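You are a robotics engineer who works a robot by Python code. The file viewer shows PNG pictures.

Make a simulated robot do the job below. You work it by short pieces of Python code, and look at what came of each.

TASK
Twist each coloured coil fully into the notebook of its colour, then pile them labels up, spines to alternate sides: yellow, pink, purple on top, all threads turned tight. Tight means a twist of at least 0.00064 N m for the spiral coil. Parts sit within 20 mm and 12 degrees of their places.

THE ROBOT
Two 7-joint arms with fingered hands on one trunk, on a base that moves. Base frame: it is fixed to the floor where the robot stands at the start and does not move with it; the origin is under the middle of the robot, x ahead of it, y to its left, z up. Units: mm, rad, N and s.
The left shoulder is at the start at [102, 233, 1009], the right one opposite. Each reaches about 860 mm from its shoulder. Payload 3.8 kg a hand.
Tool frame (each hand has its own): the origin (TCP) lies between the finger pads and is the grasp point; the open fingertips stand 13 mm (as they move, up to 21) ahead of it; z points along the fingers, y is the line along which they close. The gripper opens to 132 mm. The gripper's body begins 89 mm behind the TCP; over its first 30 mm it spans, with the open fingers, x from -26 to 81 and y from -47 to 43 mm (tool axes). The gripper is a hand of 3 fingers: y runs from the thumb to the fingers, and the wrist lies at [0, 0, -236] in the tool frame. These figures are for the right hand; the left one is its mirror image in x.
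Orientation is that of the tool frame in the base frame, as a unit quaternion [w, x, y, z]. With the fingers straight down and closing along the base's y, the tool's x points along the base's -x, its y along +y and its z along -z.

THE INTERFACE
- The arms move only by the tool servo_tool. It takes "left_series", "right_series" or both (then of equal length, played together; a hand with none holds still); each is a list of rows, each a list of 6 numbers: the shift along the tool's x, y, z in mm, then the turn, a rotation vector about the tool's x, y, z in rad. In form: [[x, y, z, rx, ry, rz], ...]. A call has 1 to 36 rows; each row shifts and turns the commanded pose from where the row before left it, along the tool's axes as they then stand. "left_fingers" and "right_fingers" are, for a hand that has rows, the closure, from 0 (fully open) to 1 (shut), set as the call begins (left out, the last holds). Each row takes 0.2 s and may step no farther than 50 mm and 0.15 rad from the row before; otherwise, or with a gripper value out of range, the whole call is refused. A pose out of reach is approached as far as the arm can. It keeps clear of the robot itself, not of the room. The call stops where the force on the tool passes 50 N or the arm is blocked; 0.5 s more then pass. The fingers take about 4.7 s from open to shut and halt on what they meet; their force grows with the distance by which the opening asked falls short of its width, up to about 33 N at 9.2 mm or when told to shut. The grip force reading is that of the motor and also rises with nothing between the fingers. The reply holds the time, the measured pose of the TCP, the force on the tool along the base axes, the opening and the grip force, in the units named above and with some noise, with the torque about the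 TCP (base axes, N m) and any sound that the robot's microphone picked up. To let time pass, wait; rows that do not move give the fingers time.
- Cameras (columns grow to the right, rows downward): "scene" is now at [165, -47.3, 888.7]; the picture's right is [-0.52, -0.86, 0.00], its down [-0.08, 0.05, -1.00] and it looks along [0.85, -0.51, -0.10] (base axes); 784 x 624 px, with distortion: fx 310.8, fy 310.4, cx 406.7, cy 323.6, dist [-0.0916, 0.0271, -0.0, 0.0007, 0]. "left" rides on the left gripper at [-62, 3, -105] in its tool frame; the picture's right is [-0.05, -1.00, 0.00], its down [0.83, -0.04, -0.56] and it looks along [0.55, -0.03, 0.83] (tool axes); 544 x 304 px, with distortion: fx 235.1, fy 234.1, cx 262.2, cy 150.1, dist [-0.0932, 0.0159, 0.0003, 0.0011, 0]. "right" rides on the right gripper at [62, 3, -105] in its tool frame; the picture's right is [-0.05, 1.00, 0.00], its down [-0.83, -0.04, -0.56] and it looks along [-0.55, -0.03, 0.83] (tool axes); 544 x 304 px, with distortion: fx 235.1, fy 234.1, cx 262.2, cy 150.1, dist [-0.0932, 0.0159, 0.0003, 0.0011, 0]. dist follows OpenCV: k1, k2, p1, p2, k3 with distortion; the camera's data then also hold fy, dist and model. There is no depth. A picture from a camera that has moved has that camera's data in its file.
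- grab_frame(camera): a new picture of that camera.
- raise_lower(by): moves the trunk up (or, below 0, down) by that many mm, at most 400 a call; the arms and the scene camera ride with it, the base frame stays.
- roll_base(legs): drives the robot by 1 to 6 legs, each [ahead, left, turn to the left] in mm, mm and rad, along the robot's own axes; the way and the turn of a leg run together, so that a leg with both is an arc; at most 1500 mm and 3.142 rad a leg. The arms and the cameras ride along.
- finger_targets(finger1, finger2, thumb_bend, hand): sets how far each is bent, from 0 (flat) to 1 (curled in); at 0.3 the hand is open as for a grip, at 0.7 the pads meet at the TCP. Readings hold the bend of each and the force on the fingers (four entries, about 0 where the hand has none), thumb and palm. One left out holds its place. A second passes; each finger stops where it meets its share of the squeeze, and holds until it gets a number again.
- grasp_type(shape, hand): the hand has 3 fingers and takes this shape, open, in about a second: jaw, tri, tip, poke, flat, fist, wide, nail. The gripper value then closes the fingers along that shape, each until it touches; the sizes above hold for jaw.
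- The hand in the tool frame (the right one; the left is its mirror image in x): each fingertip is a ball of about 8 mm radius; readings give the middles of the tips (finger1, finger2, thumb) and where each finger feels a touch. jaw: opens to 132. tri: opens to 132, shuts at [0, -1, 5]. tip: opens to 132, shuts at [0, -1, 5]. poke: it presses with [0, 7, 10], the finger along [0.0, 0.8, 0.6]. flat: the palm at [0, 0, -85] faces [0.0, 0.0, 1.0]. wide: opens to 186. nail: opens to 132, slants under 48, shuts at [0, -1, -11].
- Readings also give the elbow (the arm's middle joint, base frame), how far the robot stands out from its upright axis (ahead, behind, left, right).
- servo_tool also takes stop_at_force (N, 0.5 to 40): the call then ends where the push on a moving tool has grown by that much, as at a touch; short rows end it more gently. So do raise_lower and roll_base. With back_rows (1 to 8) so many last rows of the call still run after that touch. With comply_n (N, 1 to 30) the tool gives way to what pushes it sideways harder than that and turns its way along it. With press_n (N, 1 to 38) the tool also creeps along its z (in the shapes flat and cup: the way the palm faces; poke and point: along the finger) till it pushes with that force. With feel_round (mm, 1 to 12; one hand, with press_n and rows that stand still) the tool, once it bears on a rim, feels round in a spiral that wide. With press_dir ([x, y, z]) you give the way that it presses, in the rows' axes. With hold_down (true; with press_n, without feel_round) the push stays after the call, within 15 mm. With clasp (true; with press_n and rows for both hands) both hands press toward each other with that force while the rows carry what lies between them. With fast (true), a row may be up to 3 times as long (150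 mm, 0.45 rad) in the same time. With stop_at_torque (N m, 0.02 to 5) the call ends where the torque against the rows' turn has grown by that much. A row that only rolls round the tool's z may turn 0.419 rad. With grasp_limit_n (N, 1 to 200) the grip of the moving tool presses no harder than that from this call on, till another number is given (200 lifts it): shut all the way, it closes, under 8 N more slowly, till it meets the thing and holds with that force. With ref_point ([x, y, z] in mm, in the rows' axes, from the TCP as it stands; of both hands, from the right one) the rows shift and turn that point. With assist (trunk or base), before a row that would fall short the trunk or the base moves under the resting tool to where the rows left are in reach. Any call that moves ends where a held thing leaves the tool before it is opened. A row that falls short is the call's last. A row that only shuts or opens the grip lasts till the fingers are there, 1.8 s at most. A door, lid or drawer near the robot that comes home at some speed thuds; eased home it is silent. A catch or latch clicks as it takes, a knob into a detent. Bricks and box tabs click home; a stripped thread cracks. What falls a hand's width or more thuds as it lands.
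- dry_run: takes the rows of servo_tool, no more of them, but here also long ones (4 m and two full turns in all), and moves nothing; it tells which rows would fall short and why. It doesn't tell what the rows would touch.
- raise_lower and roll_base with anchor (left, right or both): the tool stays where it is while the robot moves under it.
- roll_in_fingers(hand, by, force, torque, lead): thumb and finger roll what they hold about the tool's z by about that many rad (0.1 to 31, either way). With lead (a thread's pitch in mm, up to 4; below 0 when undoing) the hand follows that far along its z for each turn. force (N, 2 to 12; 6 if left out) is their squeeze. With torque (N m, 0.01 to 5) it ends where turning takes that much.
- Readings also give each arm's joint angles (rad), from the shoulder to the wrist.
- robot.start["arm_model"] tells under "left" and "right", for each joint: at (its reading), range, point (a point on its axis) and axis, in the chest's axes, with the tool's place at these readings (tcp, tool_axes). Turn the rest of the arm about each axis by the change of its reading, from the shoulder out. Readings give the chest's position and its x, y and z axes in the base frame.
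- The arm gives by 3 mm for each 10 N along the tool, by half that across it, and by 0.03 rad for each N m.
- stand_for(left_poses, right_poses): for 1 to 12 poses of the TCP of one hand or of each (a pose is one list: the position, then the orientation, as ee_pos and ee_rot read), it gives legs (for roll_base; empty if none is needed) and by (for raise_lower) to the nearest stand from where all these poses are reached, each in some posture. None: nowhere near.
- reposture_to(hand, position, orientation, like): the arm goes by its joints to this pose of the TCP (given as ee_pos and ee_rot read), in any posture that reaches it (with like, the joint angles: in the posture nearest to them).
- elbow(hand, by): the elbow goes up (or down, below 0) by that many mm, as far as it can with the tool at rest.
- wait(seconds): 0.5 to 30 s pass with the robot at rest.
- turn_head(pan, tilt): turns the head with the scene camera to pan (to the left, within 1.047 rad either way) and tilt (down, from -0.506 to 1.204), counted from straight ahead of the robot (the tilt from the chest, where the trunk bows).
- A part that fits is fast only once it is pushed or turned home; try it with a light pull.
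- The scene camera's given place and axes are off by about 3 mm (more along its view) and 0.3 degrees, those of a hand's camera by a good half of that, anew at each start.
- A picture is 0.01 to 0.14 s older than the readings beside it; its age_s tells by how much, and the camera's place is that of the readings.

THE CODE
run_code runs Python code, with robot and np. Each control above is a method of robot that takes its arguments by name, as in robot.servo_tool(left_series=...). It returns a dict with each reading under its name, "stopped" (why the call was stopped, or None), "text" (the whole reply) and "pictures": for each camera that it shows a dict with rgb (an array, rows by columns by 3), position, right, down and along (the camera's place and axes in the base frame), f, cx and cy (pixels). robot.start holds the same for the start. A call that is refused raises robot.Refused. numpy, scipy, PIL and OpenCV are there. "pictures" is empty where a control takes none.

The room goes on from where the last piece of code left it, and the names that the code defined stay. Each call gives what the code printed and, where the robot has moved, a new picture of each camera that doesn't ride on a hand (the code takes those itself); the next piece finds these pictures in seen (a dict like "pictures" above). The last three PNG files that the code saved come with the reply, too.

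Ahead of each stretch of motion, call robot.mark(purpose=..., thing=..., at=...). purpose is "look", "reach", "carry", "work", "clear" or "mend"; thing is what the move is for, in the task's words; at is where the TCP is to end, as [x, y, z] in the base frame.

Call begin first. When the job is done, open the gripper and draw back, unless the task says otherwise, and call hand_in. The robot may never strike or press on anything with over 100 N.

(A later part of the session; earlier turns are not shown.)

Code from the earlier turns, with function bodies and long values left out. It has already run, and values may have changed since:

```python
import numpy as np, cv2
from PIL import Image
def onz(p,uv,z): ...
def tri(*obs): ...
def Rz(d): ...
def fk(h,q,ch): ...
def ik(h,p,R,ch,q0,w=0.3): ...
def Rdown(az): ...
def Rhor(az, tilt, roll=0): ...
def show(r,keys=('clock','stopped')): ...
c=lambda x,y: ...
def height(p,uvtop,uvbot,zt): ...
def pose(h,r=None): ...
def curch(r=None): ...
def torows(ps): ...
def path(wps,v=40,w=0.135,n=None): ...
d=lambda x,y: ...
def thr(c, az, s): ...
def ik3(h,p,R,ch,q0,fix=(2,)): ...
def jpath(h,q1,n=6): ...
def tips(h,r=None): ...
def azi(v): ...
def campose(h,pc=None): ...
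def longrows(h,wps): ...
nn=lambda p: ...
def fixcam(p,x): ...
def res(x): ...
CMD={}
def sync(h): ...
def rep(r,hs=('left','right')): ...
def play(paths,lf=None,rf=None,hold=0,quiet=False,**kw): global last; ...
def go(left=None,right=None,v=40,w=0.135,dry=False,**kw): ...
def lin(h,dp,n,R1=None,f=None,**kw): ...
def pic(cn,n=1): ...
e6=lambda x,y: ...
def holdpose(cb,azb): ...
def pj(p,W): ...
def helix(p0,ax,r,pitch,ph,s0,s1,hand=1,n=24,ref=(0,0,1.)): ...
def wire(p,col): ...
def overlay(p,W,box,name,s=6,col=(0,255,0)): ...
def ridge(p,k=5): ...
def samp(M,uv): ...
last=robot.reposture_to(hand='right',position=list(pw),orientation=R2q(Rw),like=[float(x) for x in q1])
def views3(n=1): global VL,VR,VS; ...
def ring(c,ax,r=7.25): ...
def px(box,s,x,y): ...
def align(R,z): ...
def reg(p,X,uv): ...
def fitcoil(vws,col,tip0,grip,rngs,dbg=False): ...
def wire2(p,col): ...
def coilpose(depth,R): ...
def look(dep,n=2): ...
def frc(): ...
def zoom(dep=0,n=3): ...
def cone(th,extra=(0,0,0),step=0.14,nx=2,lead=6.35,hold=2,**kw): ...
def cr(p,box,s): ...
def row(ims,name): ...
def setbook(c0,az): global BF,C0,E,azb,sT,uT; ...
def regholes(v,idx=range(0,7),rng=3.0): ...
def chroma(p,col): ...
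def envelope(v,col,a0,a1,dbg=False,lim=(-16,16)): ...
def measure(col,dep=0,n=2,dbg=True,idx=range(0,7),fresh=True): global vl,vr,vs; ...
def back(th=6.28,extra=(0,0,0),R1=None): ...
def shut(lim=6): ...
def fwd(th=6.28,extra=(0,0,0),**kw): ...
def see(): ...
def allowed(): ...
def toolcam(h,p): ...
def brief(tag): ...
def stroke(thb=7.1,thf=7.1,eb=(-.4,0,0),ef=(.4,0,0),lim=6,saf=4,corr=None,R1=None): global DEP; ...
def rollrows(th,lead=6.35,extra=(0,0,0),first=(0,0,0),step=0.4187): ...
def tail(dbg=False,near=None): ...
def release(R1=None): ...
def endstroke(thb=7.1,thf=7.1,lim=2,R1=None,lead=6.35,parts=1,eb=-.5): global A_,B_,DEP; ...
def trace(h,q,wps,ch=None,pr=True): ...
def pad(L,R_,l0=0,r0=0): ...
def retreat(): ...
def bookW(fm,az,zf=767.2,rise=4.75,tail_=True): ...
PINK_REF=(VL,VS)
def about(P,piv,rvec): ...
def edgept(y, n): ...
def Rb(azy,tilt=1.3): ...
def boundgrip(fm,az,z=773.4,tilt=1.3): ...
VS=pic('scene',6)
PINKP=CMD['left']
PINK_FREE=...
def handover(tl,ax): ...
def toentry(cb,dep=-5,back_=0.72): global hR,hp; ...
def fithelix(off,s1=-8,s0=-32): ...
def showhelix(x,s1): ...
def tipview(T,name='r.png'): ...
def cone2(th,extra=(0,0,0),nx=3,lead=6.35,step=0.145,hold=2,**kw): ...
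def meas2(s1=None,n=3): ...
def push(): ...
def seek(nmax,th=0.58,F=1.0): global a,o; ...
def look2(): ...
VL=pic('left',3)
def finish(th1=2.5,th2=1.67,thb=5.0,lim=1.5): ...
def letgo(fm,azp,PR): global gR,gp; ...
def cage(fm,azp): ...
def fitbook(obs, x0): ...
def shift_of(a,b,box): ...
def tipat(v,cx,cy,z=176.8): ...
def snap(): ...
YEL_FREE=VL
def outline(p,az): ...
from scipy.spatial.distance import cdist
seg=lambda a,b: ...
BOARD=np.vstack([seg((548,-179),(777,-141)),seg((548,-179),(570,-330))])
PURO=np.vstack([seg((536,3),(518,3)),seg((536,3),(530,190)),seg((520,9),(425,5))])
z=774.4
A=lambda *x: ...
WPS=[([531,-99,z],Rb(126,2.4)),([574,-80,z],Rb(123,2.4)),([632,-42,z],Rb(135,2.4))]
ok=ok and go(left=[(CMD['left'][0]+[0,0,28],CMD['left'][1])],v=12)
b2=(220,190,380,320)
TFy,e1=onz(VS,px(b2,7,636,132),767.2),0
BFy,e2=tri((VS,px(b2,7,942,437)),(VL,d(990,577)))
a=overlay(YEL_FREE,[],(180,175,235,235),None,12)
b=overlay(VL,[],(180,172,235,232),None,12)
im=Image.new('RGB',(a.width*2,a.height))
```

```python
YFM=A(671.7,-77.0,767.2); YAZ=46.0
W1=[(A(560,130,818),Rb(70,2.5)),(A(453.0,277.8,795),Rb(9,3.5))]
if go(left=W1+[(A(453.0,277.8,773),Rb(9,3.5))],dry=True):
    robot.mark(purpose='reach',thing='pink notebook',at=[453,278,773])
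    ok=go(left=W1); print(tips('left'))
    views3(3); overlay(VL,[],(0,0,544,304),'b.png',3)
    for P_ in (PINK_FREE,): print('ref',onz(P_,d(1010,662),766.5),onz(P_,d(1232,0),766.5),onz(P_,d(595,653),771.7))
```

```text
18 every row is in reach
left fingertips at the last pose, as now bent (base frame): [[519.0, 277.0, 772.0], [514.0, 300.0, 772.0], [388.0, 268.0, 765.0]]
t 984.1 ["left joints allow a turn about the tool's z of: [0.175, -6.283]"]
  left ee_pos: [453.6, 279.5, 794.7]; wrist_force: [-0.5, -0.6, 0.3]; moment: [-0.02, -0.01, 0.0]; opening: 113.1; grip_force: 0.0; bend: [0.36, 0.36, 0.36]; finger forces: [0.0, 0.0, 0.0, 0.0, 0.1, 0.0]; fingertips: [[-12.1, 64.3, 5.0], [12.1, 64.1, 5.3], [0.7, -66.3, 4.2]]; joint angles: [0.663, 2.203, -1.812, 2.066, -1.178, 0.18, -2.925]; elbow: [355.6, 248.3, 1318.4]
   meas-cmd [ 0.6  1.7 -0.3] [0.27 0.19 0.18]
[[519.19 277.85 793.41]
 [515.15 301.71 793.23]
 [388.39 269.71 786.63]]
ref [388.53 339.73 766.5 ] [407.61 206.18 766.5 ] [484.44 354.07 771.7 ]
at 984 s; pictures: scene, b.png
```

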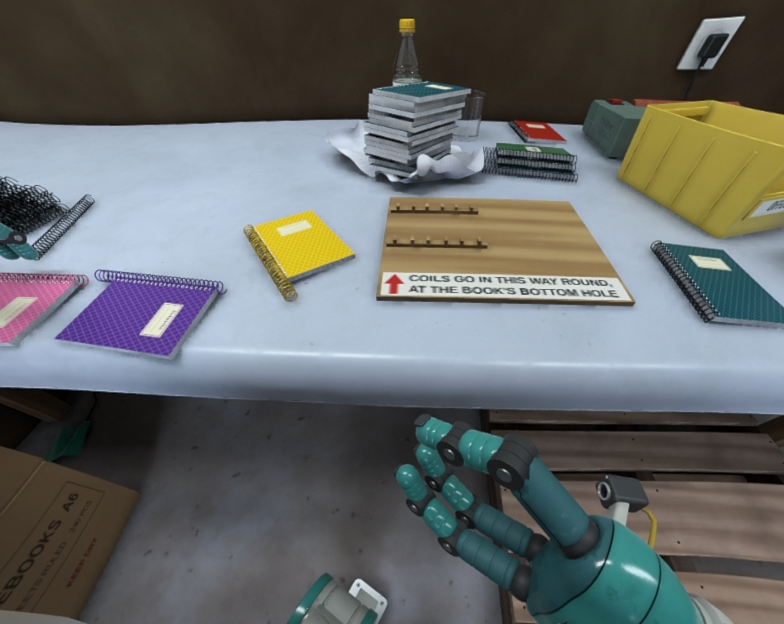

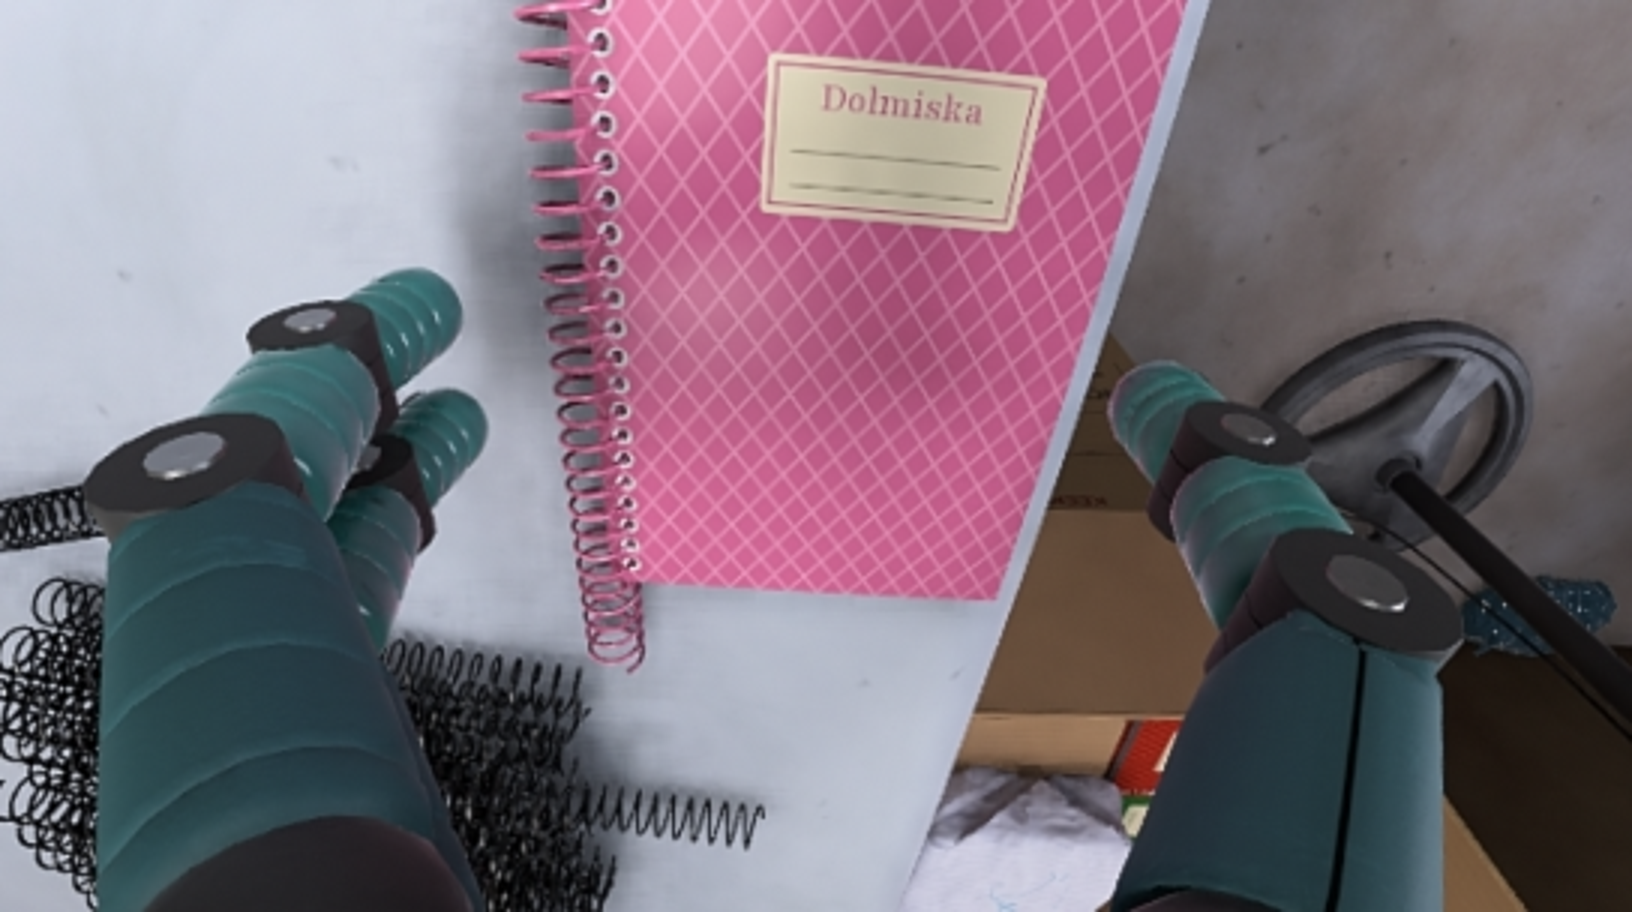

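```python
BFp=onz(VL,d(997,600),766.3); T_=onz(VL,d(1186,0),766.3); print(BFp,T_,azi(T_-BFp))
azp=azi(T_-BFp); fm=BFp+Rz(azp)@[73,0,0]; print(fm,boundgrip(fm,azp,tilt=3.5)[0], nn(fm))
print(tri((VL,d(997,600)),(PINK_FREE,d(1010,662))), tri((VL,d(1046,78)),(PINK_FREE,d(1071,103))), tri((VL,d(768,54)),(PINK_FREE,d(751,79))))
print(campose('left')[0],pose('left')[0],CMD['left'][0])
overlay(VL,bookW(fm,azp,zf=766.3,rise=5.6),(0,0,544,304),'b.png',3)
```

```text
[389.37 340.42 766.3 ] [408.32 206.68 766.3 ] -81.93439263213081
[399.61 268.15 766.3 ] [453.13 276.74 773.4 ] 18.648954715808884
(array([389.51, 339.16, 767.33]), [0.5, 0.5]) (array([433.06, 222.96, 792.31]), [0.2, 0.2]) (array([467.07, 225.64, 823.27]), [0.9, 0.9])
[454.76 279.46 795.9 ] [453.6 279.5 794.7] [453.  277.8 795. ]
at 984 s; pictures: b.png
```

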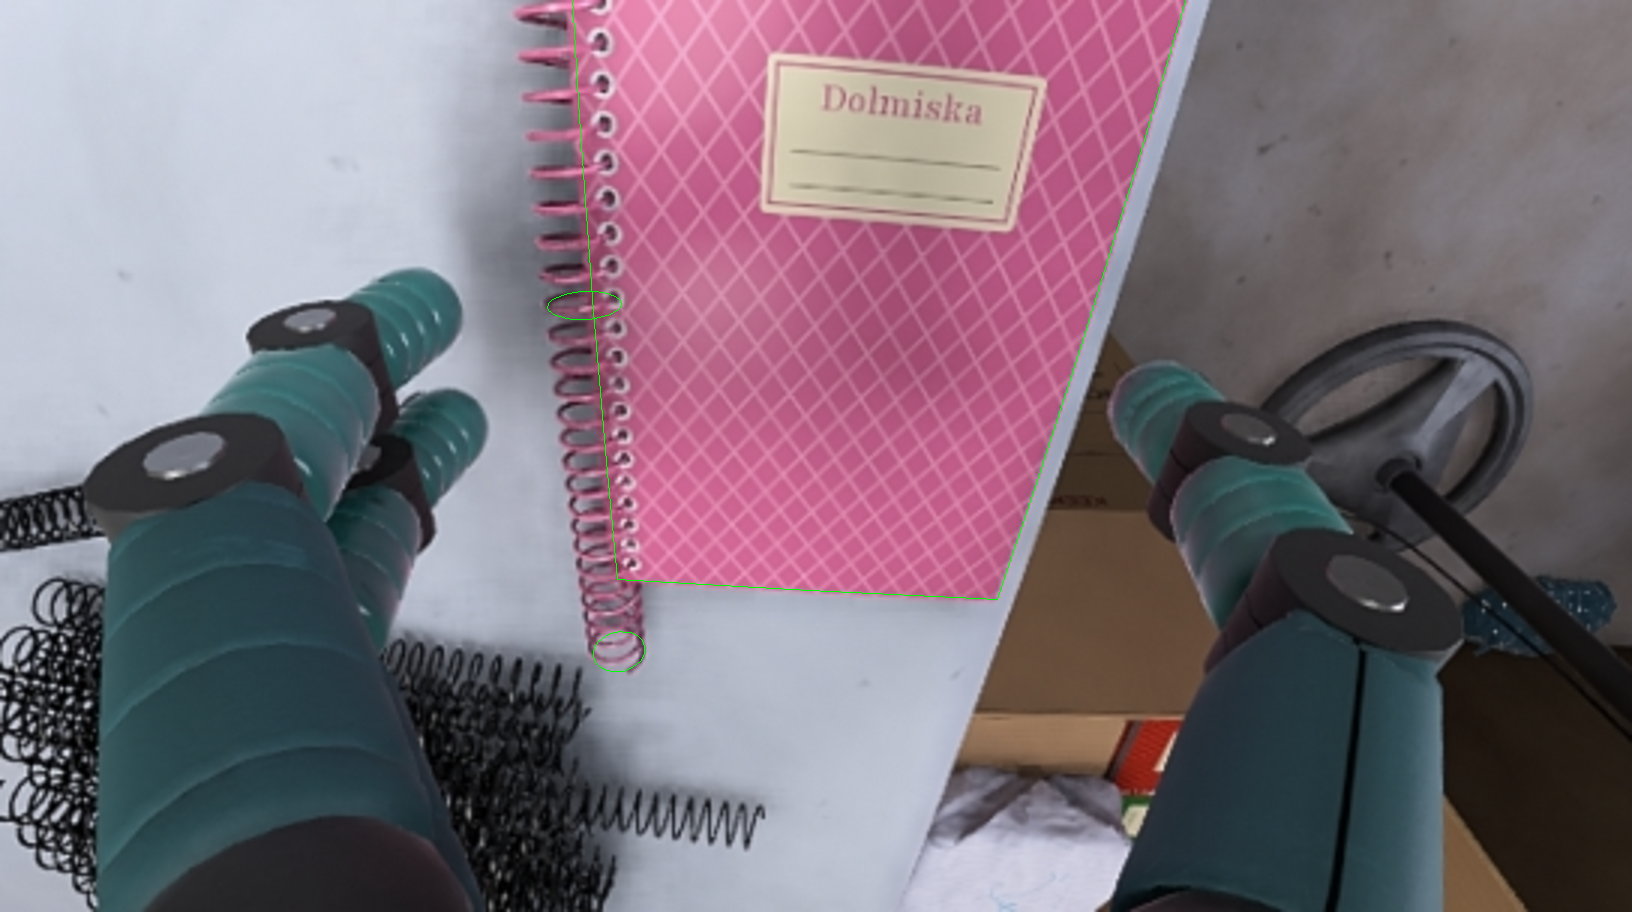

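```python
sync('left')
gp,gR=boundgrip(fm,azp,z=772.3,tilt=3.7)
ok=go(left=[(gp+[0,0,10],gR),(gp,gR)],v=8,hold=2); print(tips('left'),campose('left')[0])
views3(2); overlay(VL,bookW(fm,azp,zf=766.3,rise=5.6),(0,0,544,304),'b.png',3)
```

```text
t 985.3 ["left joints allow a turn about the tool's z of: [0.175, -6.283]"]
  left ee_pos: [451.3, 275.6, 771.5]; wrist_force: [-0.5, 0.5, 0.0]; mean force: [0.56, -0.03, -0.11]; moment: [0.0, -0.03, 0.01]; opening: 113.1; grip_force: 0.1; bend: [0.36, 0.36, 0.36]; finger forces: [0.0, 0.0, 0.0, 0.0, 0.0, 0.0]; fingertips: [[-12.1, 64.3, 5.0], [12.1, 64.1, 5.3], [0.7, -66.3, 4.2]]; joint angles: [0.586, 2.128, -1.775, 2.042, -1.262, 0.115, -2.838]; elbow: [373.3, 254.8, 1298.9]
   meas-cmd [-1.83 -1.14 -0.8 ] [-0.19  0.19  0.04]
[[516.85 272.71 770.45]
 [513.25 296.64 770.07]
 [385.94 266.97 763.28]] [453.26 274.57 771.65]
at 985 s; pictures: scene, b.png
```

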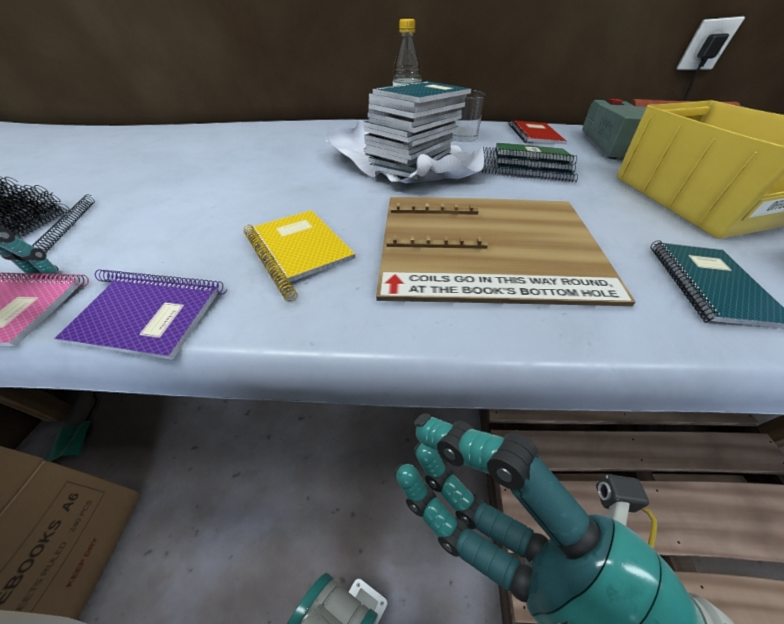

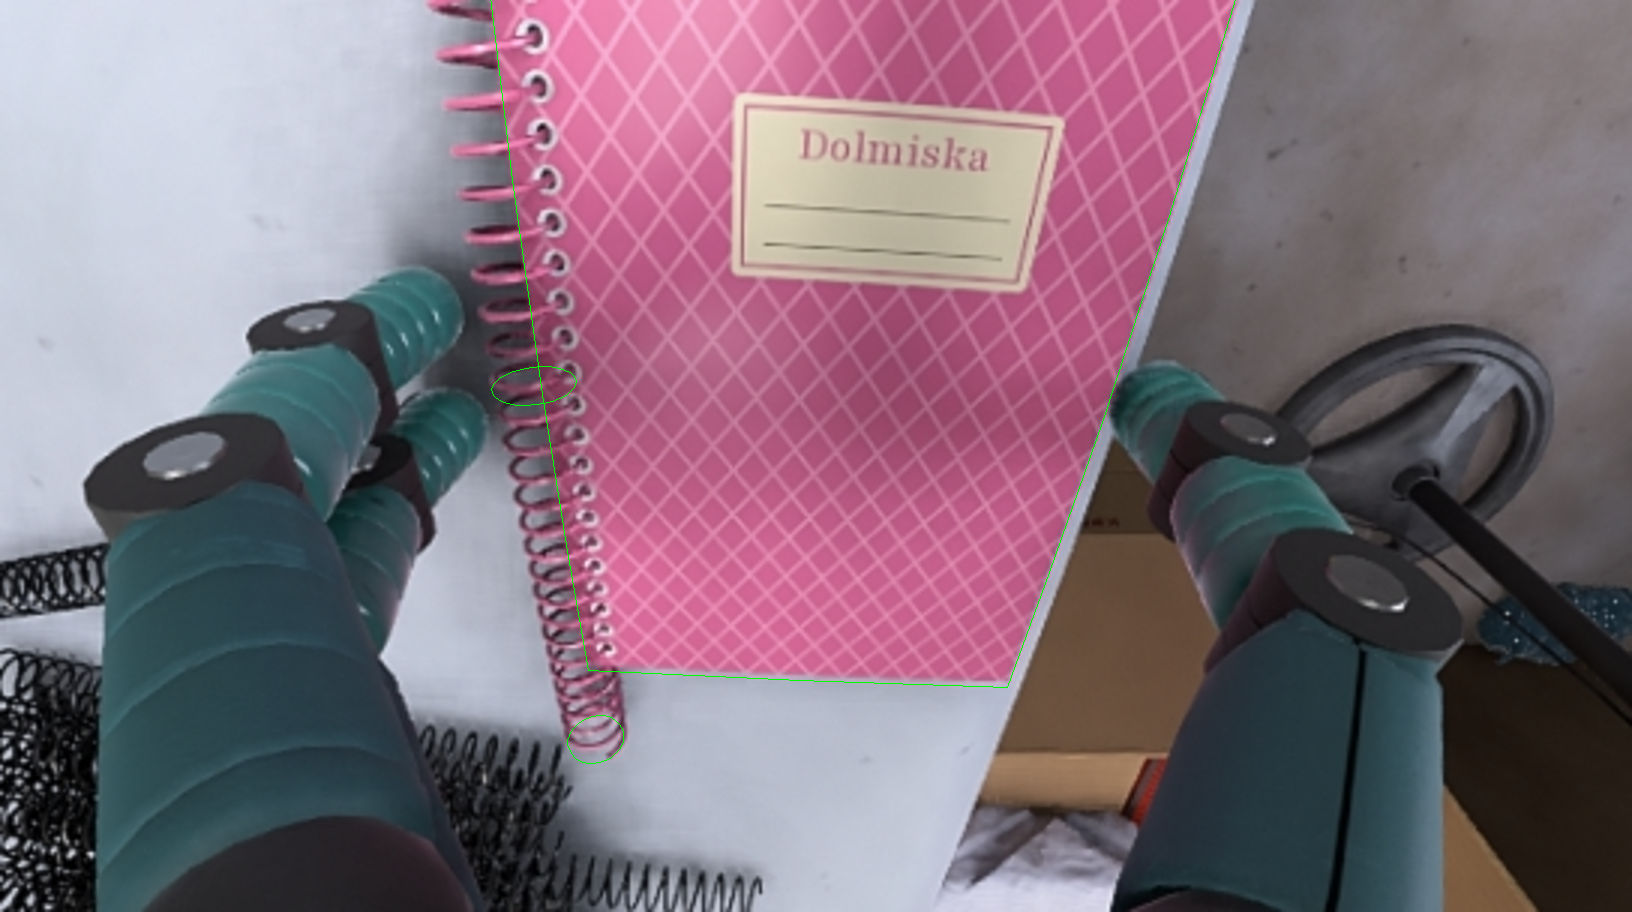

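```python
ok=lin('left',[0,0,0],1,f=0.495,grasp_limit_n=9); ok=lin('left',[0,0,0],2); print(tips('left'))
P0=pic('left',2); overlay(P0,bookW(fm,azp,zf=766.3,rise=5.6),(0,0,544,304),'b.png',3)
```

```text
t 990.5 ["left joints allow a turn about the tool's z of: [0.175, -6.283]"]
  left ee_pos: [451.5, 275.7, 771.7]; wrist_force: [0.7, -0.2, -0.1]; mean force: [-0.01, 0.01, -0.09]; moment: [0.0, 0.06, 0.0]; opening: 102.2; grip_force: 9.3; bend: [0.4, 0.39, 0.39]; finger forces: [4.7, 3.7, 0.0, 0.0, 8.3, 0.1]; fingertips: [[-11.6, 58.8, 4.4], [11.6, 57.7, 6.0], [0.3, -61.9, 5.2]]; touch: [[-11.7, 53.2, 4.4], [10.6, 52.8, 5.2], [0.1, -54.5, 3.0]]; joint angles: [0.586, 2.128, -1.775, 2.042, -1.262, 0.115, -2.838]; elbow: [373.3, 254.8, 1298.9]
   meas-cmd [-1.63 -1.04 -0.6 ] [-0.11  0.12  0.04]
t 991.0 ["left joints allow a turn about the tool's z of: [0.175, -6.283]"]
  left ee_pos: [451.5, 275.7, 771.7]; wrist_force: [0.0, -0.1, -0.5]; mean force: [-0.2, 0.0, 0.53]; moment: [-0.03, 0.01, -0.03]; opening: 102.2; grip_force: 9.0; bend: [0.4, 0.39, 0.39]; finger forces: [4.6, 3.8, 0.0, 0.0, 8.3, 0.0]; fingertips: [[-11.6, 58.8, 4.4], [11.6, 57.7, 6.0], [0.3, -61.9, 5.2]]; touch: [[-12.2, 52.9, 3.4], [11.2, 51.6, 5.1], [-0.3, -54.9, 3.3]]; joint angles: [0.586, 2.128, -1.775, 2.042, -1.262, 0.115, -2.838]; elbow: [373.3, 254.8, 1298.9]
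   meas-cmd [-1.63 -1.04 -0.6 ] [-0.11  0.12  0.04]
[[511.51 272.53 770.99]
 [507.25 295.36 769.28]
 [390.62 267.31 762.66]]
at 991 s; pictures: scene, b.png
```

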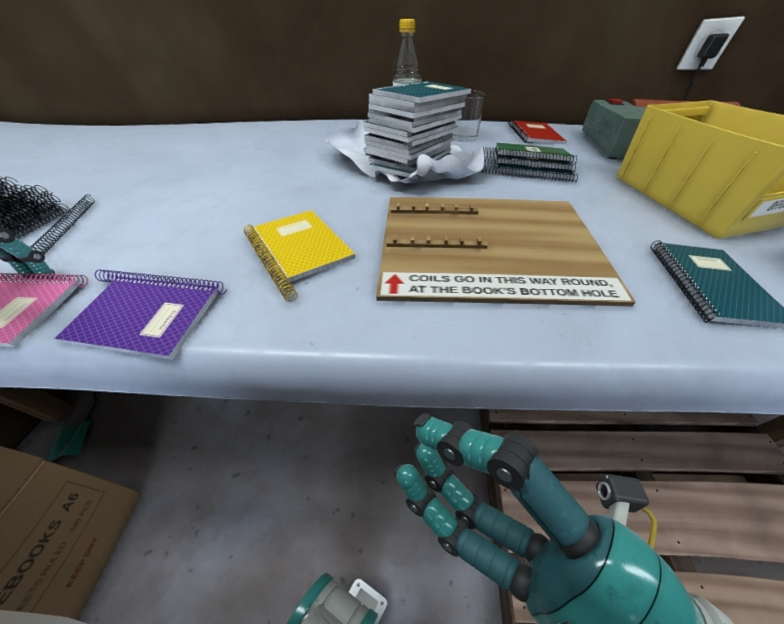

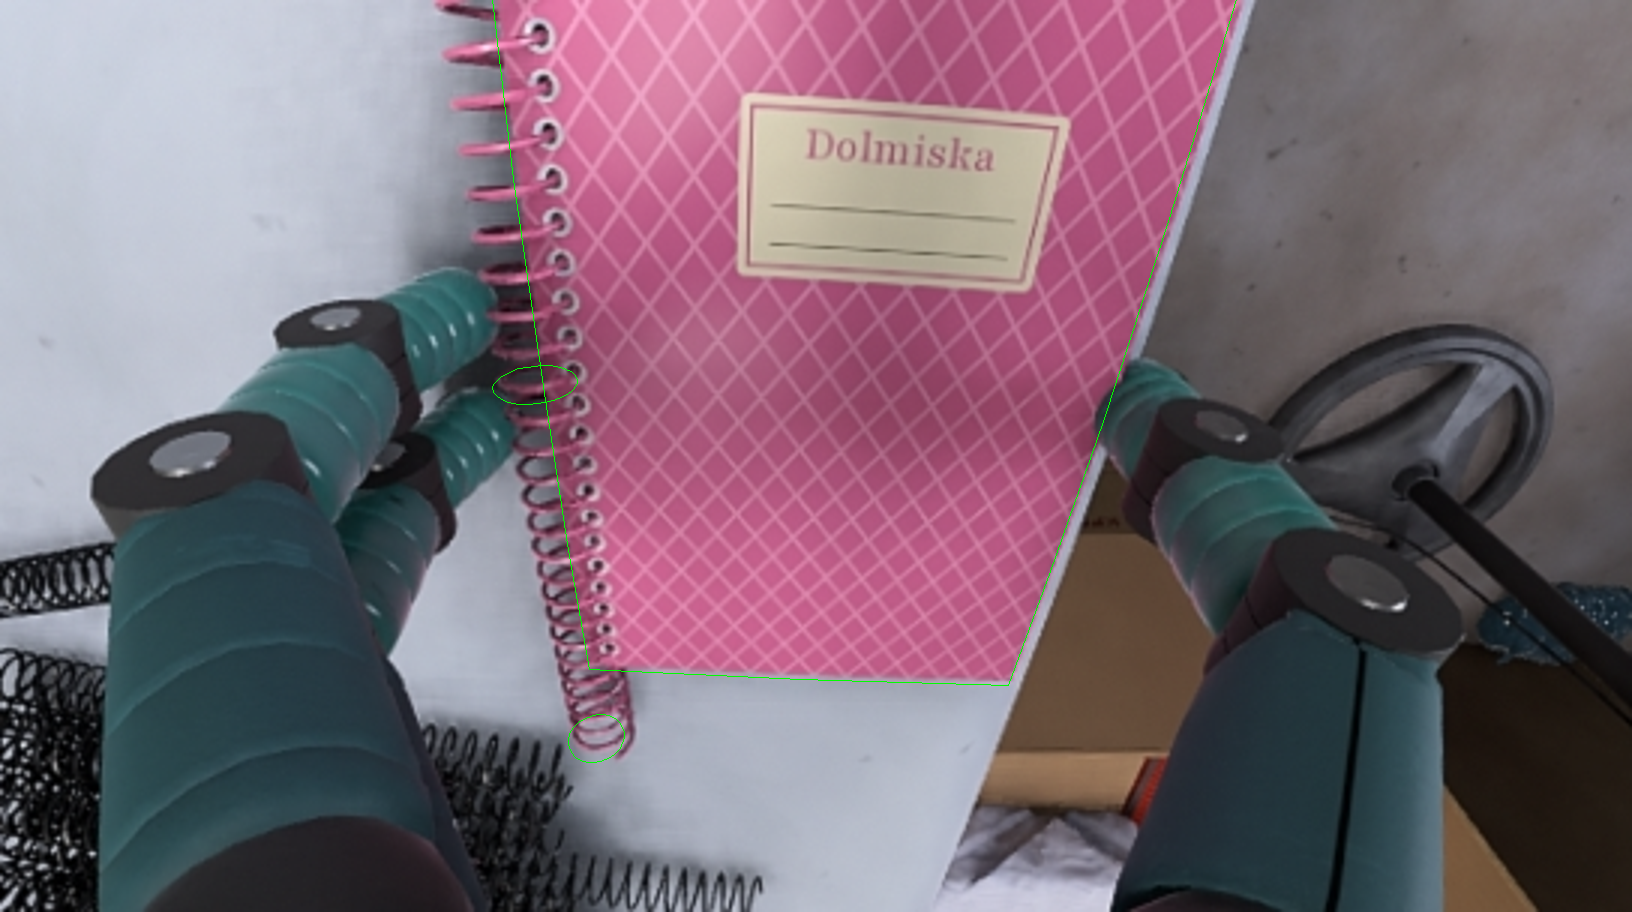

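```python
robot.mark(purpose='carry',thing='pink notebook',at=[647,-53,784])
PINK_PICK=pose('left'); PINK_PICKC=CMD['left']
ok=lin('left',[2,-0.5,9],3,hold=2); print(tips('left'))
P1=pic('left',2)
for b in [(245,30,355,100),(215,170,330,220),(330,100,365,140),(195,90,240,150)]: print(shift_of(P0,P1,b))
overlay(P1,[],(0,0,544,304),'b.png',3)
```

```text
t 992.4 ["left joints allow a turn about the tool's z of: [0.175, -6.283]"]
  left ee_pos: [453.4, 275.2, 779.8]; wrist_force: [0.7, 0.2, -0.7]; mean force: [0.1, 0.0, -1.18]; moment: [-0.02, 0.01, 0.02]; opening: 102.1; grip_force: 9.0; bend: [0.4, 0.39, 0.39]; finger forces: [4.5, 3.6, 0.1, 0.0, 8.3, 0.1]; fingertips: [[-11.6, 58.8, 4.4], [11.6, 57.7, 6.0], [0.6, -61.3, 4.3]]; touch: [[-12.0, 52.1, 3.6], [12.0, 51.6, 5.2], [-0.2, -54.9, 2.7]]; joint angles: [0.616, 2.154, -1.784, 2.053, -1.229, 0.141, -2.875]; elbow: [368.4, 250.1, 1305.2]
   meas-cmd [-1.73 -1.04 -1.5 ] [-0.11  0.12  0.04]
[[513.41 272.03 779.09]
 [509.15 294.86 777.38]
 [393.01 267.19 771.69]]
[0.37 0.16]
[ 0.09 -0.54]
[0.18 0.15]
[1.03 0.07]
at 993 s; pictures: scene, b.png
```

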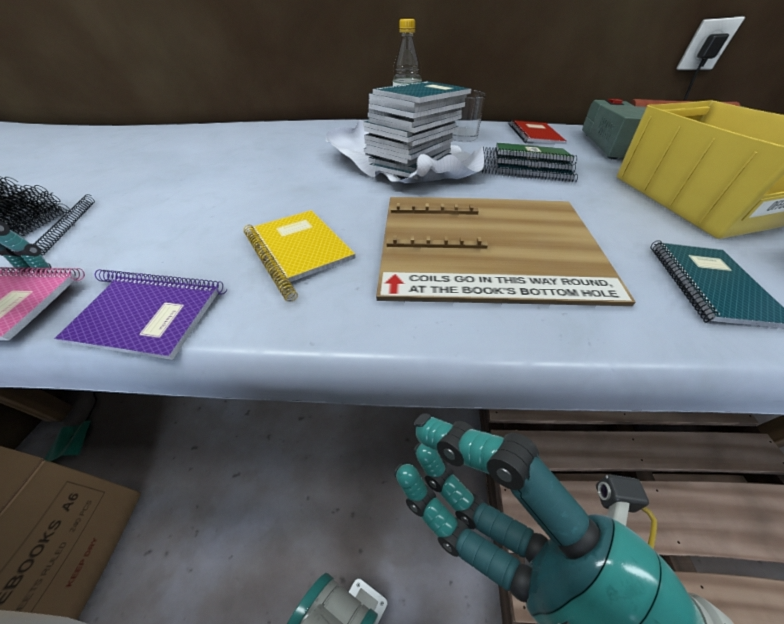

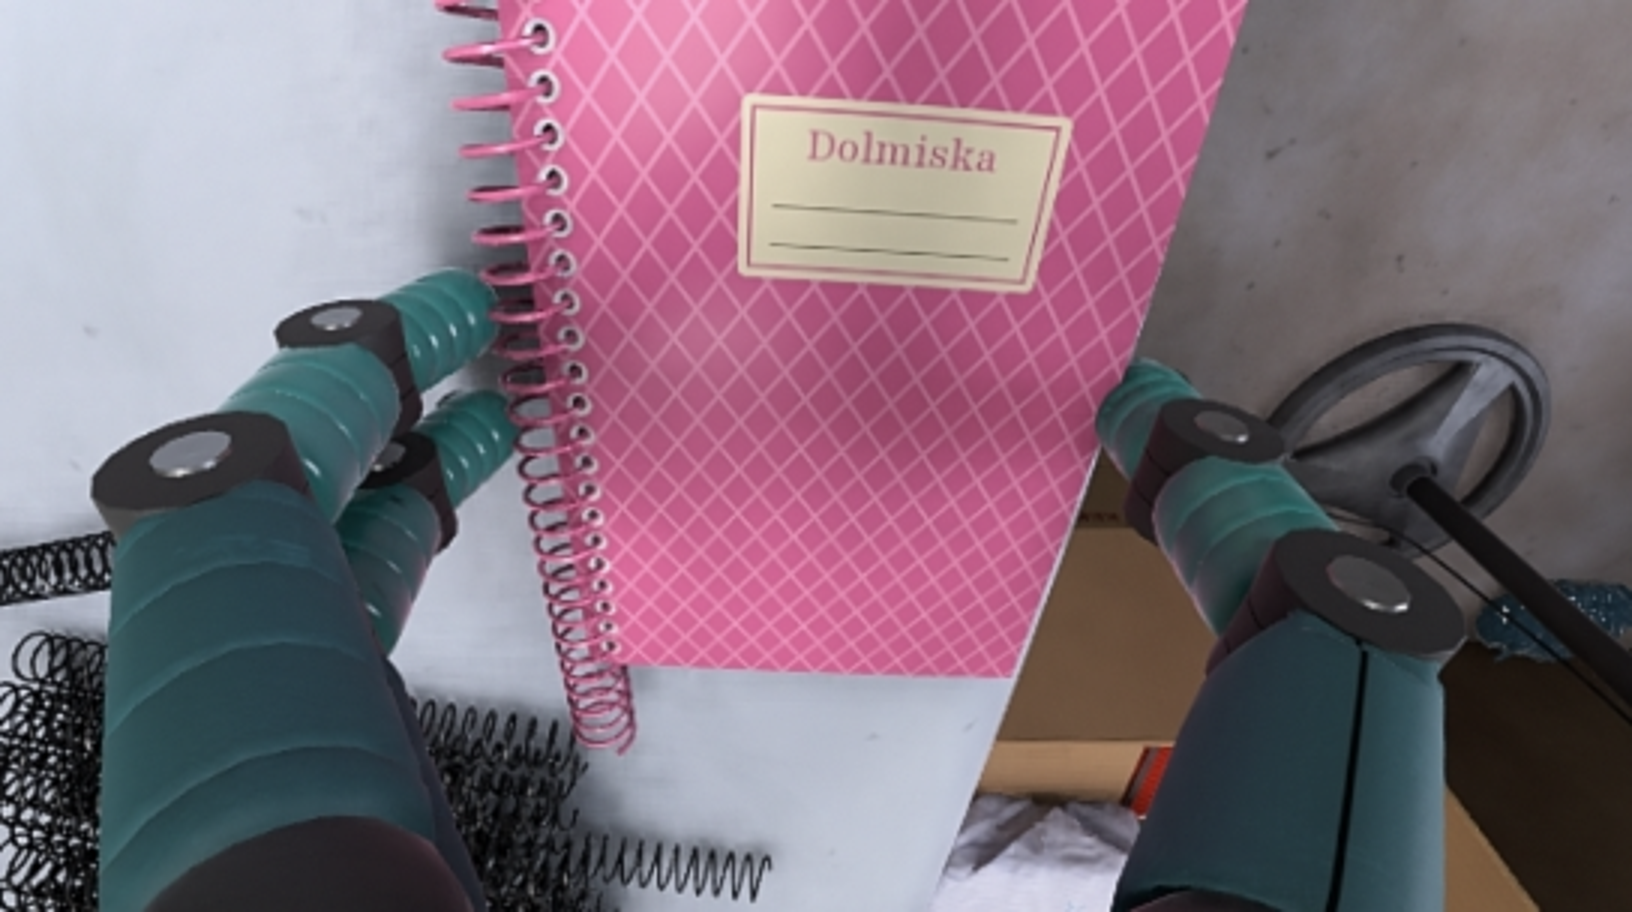

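```python
def bframe(fm,az,roll):
    u=Rz(az)@[1,0,0]; s=Rz(az)@[0,np.cos(np.radians(roll)),np.sin(np.radians(roll))]; return np.array(fm,float),np.stack([u,s,np.cross(u,s)],1)
pb,Rb_=bframe(fm+Rz(azp)@[0.8,-0.7,0],azp,3.15)
pt=A(452.2,275.3,771.7); Rt=PINK_PICK[1]
BT=(Rt.T@(pb-pt),Rt.T@Rb_); print(BT[0])
AX=A(0,100.5,-3.25)
def toolfor(axis_pt,az,roll,BT):
    _,Rw=bframe([0,0,0],az,roll); pw=axis_pt-Rw@AX; R=Rw@BT[1].T; return pw-R@BT[0],R
ys=Rz(YAZ)@[0,1,0]; yu=Rz(YAZ)@[1,0,0]
Y=lambda P:np.c_[(np.atleast_2d(P)-YFM)@yu,(np.atleast_2d(P)-YFM)@ys,np.atleast_2d(P)[:,2]].round(1)
axp=YFM-11.5*ys; axp[2]=769.3
PP_,PR_=toolfor(axp,YAZ+180,-8.6,BT); print(PP_,azi(PR_[:,1]),np.degrees(np.arcsin(PR_[2,1])))
print('tips',Y([PP_+PR_@t for t in [A(-12,58.5,5.2),A(12,58,5.2),A(0,-61.5,4.4),A(1,-67,12.3)]]),'fore',Y(PP_+PR_@BT[0]))
p,R=CMD['left']
W2=[(p+[10,-4,25],R),(A(560,160,818),Rb(-10,1)),(PP_+[-10,25,27],PR_),(PP_+[0,0,17],PR_)]
go(left=W2+[(PP_,PR_)],v=30,dry=True)
trace('left',last['left_joint angles'],[CMD['left']]+W2+[(PP_,PR_)])
# lowest points along the way
for p,R in path([CMD['left']]+W2,v=30):
    ax_=p+R@(BT[0]+BT[1]@AX); print(p.round(0),'coil',Y(ax_)[0],'thumb',Y(p+R@A(0,-61.5,4.4))[0])
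```

```text
[ -0.45 -54.     2.04]
[647.85 -53.27 781.88] -43.948884350055145 -8.1816711176389
tips [[-11.5 -23.5 768.4]
 [ 12.5 -23.  768.5]
 [  0.4  95.1 786.3]
 [  1.4 101.7 779.2]] fore [[  0.   87.4 787.5]]
16 every row is in reach
left fingertips at the last pose, as now bent (base frame): [[678.0, -103.0, 770.0], [695.0, -86.0, 769.0], [601.0, -12.0, 788.0]]
[465.13 272.24 806.3 ] 8 [ 0.67  2.23 -1.77  2.08 -1.16  0.23 -2.94] 0.0
[560. 160. 818.] -10 [ 0.72  2.07 -1.34  2.09 -1.48  0.65 -2.66] 0.0
[637.85 -28.27 808.88] -44 [ 1.07  1.45 -1.18  1.87 -1.64  1.33 -2.81] 0.0
[647.85 -53.27 798.88] -44 [ 1.1   1.36 -1.19  1.8  -1.66  1.35 -2.79] 0.0
[647.85 -53.27 781.88] -44 [ 1.09  1.33 -1.21  1.78 -1.69  1.32 -2.79] 0.0
[455. 276. 781.] coil [140.2 372.  778.3] thumb [ 55.5 438.7 772.9]
[459. 275. 795.] coil [142.2 368.2 792.2] thumb [ 57.4 434.9 786.8]
[470. 270. 808.] coil [144.9 356.4 804.8] thumb [ 61.5 424.8 799.7]
[488. 254. 812.] coil [144.3 330.4 808.6] thumb [ 65.4 404.1 804.6]
[509. 231. 815.] coil [140.1 296.5 811.1] thumb [ 66.2 375.2 808.2]
[531. 203. 817.] coil [133.1 259.3 812.5] thumb [ 64.5 342.7 810.6]
[551. 174. 818.] coil [124.  223.5 812.9] thumb [ 61.  311.1 812.1]
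[567. 148. 818.] coil [113.  192.3 812.3] thumb [ 56.8 284.5 813.1]
[580. 121. 818.] coil [ 99.3 162.3 810.8] thumb [ 51.4 259.  814.3]
[592.  93. 817.] coil [ 83.7 132.6 809. ] thumb [ 44.5 233.  815.1]
[603.  64. 816.] coil [ 66.9 103.3 806.8] thumb [ 36.7 206.6 815.4]
[614.  35. 814.] coil [ 49.4  74.7 804.1] thumb [ 28.5 180.1 815.4]
[624.   7. 812.] coil [ 31.9  46.8 800.9] thumb [ 20.4 153.3 814.8]
[635. -21. 810.] coil [ 15.1  19.8 797.3] thumb [ 13.2 126.5 813.7]
[644. -43. 804.] coil [  4.6  -1.2 791.4] thumb [  5.1 105.4 808.4]
[648. -53. 799.] coil [  0.  -11.5 786.3] thumb [  0.4  95.1 803.3]
at 995 s; pictures: scene
```

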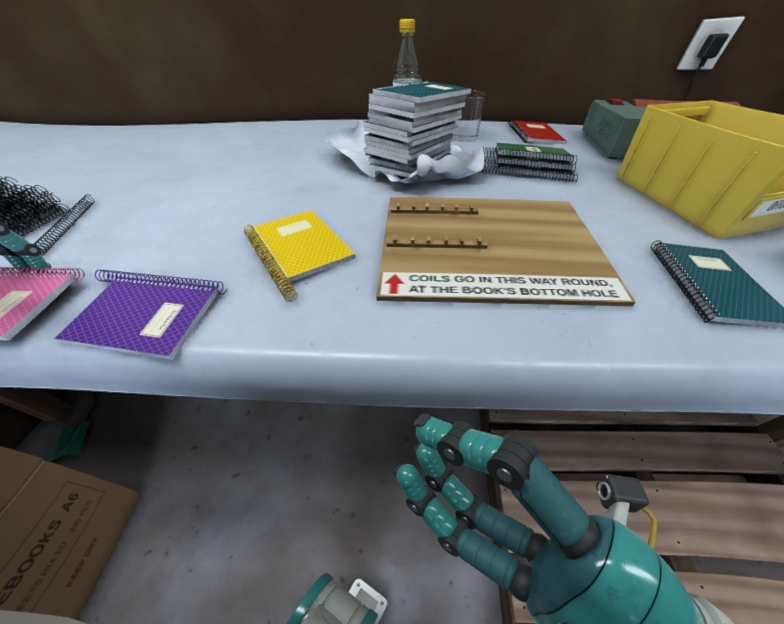

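```python
axp=YFM-11.0*ys; axp[2]=770.3
PP_,PR_=toolfor(axp,YAZ+180,-7.9,BT); print(PP_)
p,R=CMD['left']
W2=[(p+[10,-4,25],R),(A(560,160,818),Rb(-10,1)),(PP_+[-10,25,26],PR_),(PP_+[0,0,14],PR_)]
ok=go(left=W2,v=28,hold=1); print(Y(tips('left')))
views3(3)
for b in [(245,30,355,100),(215,170,330,220),(330,100,365,140),(195,90,240,150)]: print(shift_of(P1,VL,b))
def heldW(p,R,BT):
    pb=p+R@BT[0]; Rw=R@BT[1]; u=Rw[:,0]
    W=[np.array([pb+Rw@[a,b,0] for a,b in [(-73,0),(-36,0),(0,0),(36,0),(73,0),(73,49),(73,98),(36,98),(0,98),(-36,98),(-73,98),(-73,49),(-73,0)]])]
    e=pb+Rw@AX; return W+[ring(e-105*u,u),ring(e+79*u,u)]
YW=bookW(YFM,YAZ)
b3=(220,180,390,320)
overlay(VS,heldW(*pose('left'),BT)+YW,b3,'a.png',7); overlay(VL,heldW(*campose('left',VL),BT)+YW,(0,0,544,304),'b.png',3)
```

```text
[647.38 -52.82 782.33]
t 1000.4 ["left joints allow a turn about the tool's z of: [0.175, -5.76]"]
  left ee_pos: [646.6, -56.2, 798.7]; wrist_force: [0.2, -1.0, -0.7]; moment: [0.02, -0.03, -0.02]; opening: 101.8; grip_force: 9.2; bend: [0.4, 0.4, 0.39]; finger forces: [4.5, 3.5, 0.1, 0.0, 8.0, 0.0]; fingertips: [[-11.6, 58.8, 4.4], [11.6, 57.7, 6.0], [0.6, -61.3, 4.3]]; touch: [[-11.9, 51.9, 3.9], [12.4, 52.1, 5.6], [-0.7, -54.8, 2.7]]; joint angles: [1.105, 1.36, -1.201, 1.819, -1.669, 1.342, -2.773]; elbow: [526.0, 162.7, 1141.4]
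   meas-cmd [-0.78 -3.38  2.37] [0.14 0.03 0.08]
[[-13.9 -25.2 786.6]
 [  9.3 -23.9 785.1]
 [ -2.   93.8 802.5]]
[ 0.06 -0.05]
[0.21 0.01]
[-0.03 -0.03]
[0.37 0.01]
at 1001 s; pictures: scene, a.png, b.png
```

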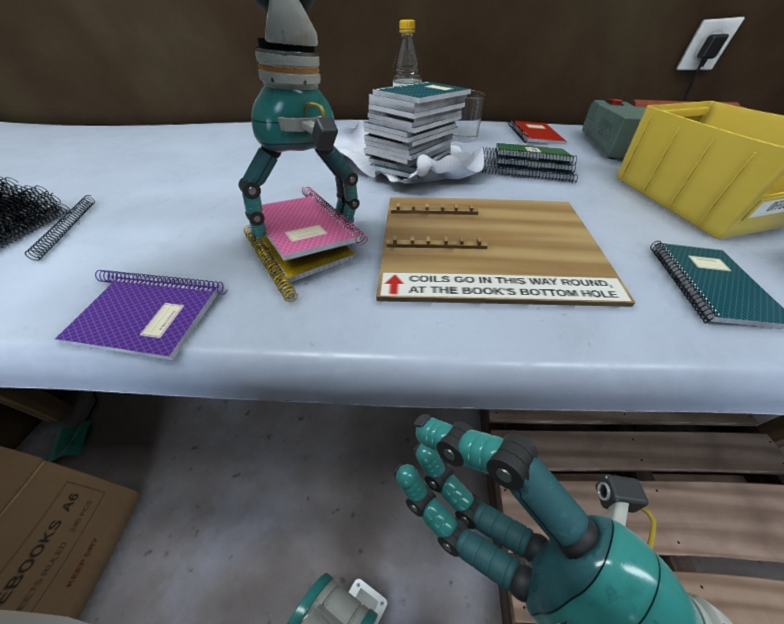

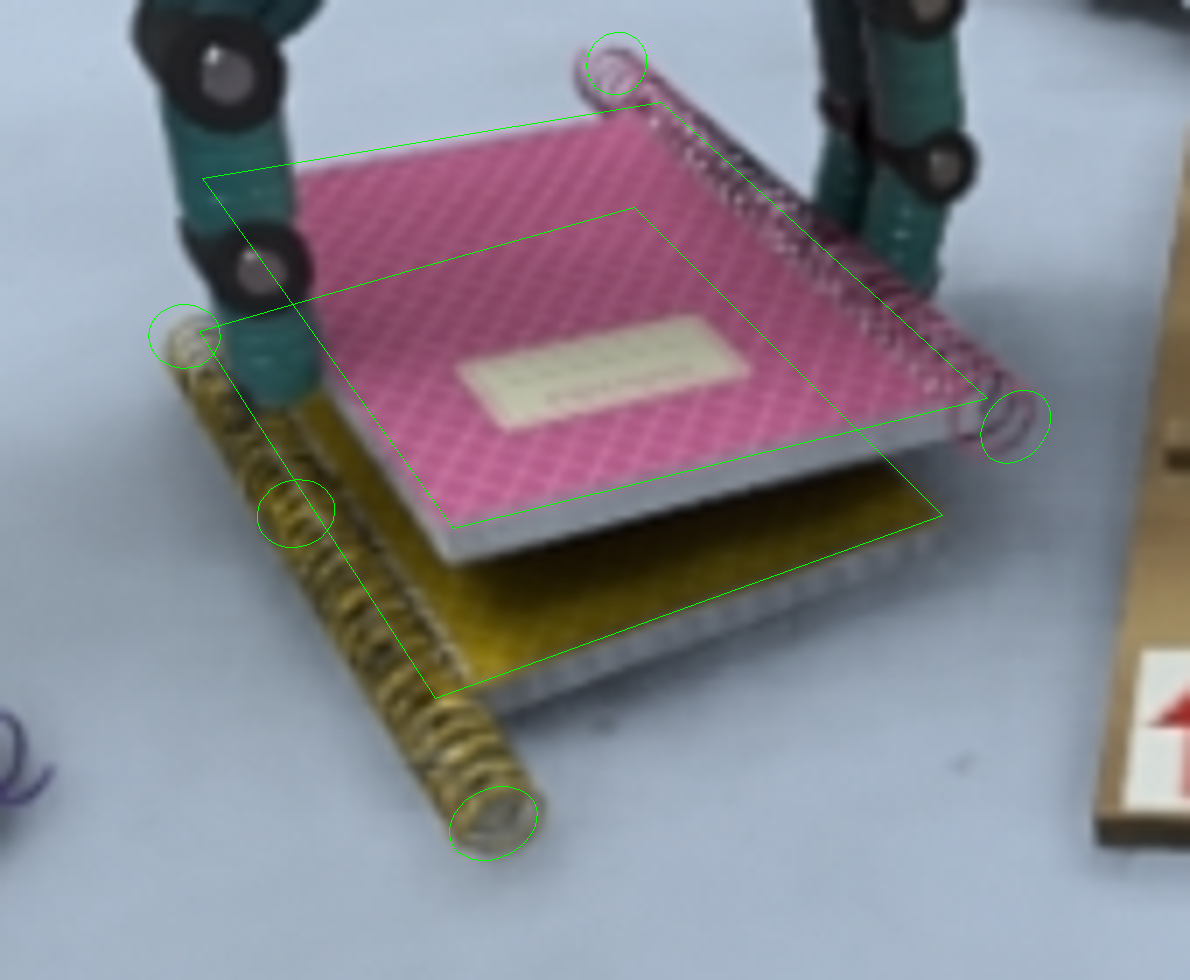

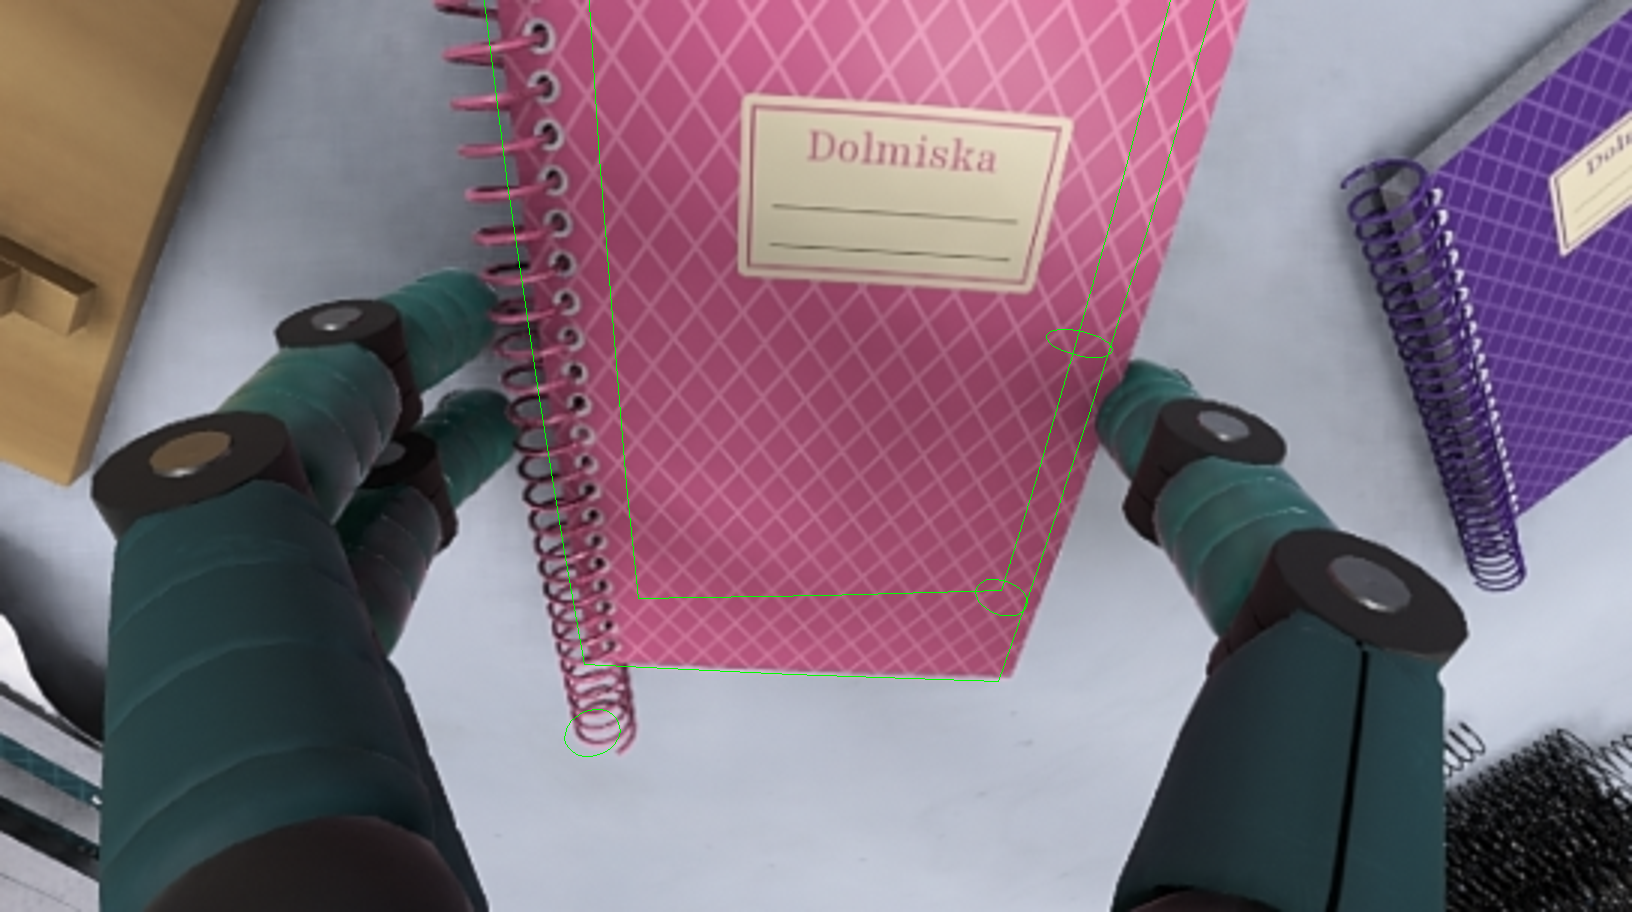

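```python
sync('left'); print(Y(CMD['left'][0]),Y(PP_))
tgt=PP_-1.0*ys+[0,0,0.8]
ok=go(left=[(tgt+[0,0,6],PR_),(tgt,PR_)],v=5,hold=2); print(Y(tips('left')),Y(pose('left')[0]))
views3(3)
for b in [(245,30,355,100),(215,170,330,220),(330,100,365,140),(195,90,240,150)]: print(shift_of(P1,VL,b))
overlay(VS,[],b3,'a.png',7); overlay(VL,[],(0,0,544,304),'b.png',3)
```

```text
[[ -2.3  32.7 798.8]] [[  0.5  34.3 782.3]]
t 1004.9 ["left joints allow a turn about the tool's z of: [0.175, -5.76]"]
  left ee_pos: [647.3, -52.4, 782.9]; wrist_force: [-0.5, -0.3, 0.1]; mean force: [0.2, 0.45, -0.64]; moment: [-0.03, -0.02, -0.03]; opening: 101.8; grip_force: 9.6; bend: [0.4, 0.4, 0.39]; finger forces: [4.5, 4.4, 0.1, 0.1, 8.1, 0.0]; fingertips: [[-11.6, 58.8, 4.4], [11.6, 57.7, 6.0], [0.6, -61.3, 4.3]]; touch: [[-12.4, 52.2, 4.0], [12.2, 53.4, 6.0], [0.6, -54.7, 4.0]]; joint angles: [1.077, 1.347, -1.21, 1.796, -1.689, 1.304, -2.796]; elbow: [525.9, 164.6, 1131.0]
   meas-cmd [-0.8   1.11 -0.23] [-0.35 -0.01 -0.52]
[[-11.4 -23.  771.2]
 [ 11.8 -21.9 769.6]
 [  1.9  96.  786.3]] [[  0.7  34.6 782.9]]
[ 0.06 -0.07]
[0.13 0.26]
[0.01 0.01]
[ 0.29 -0.13]
at 1006 s; pictures: scene, a.png, b.png
```

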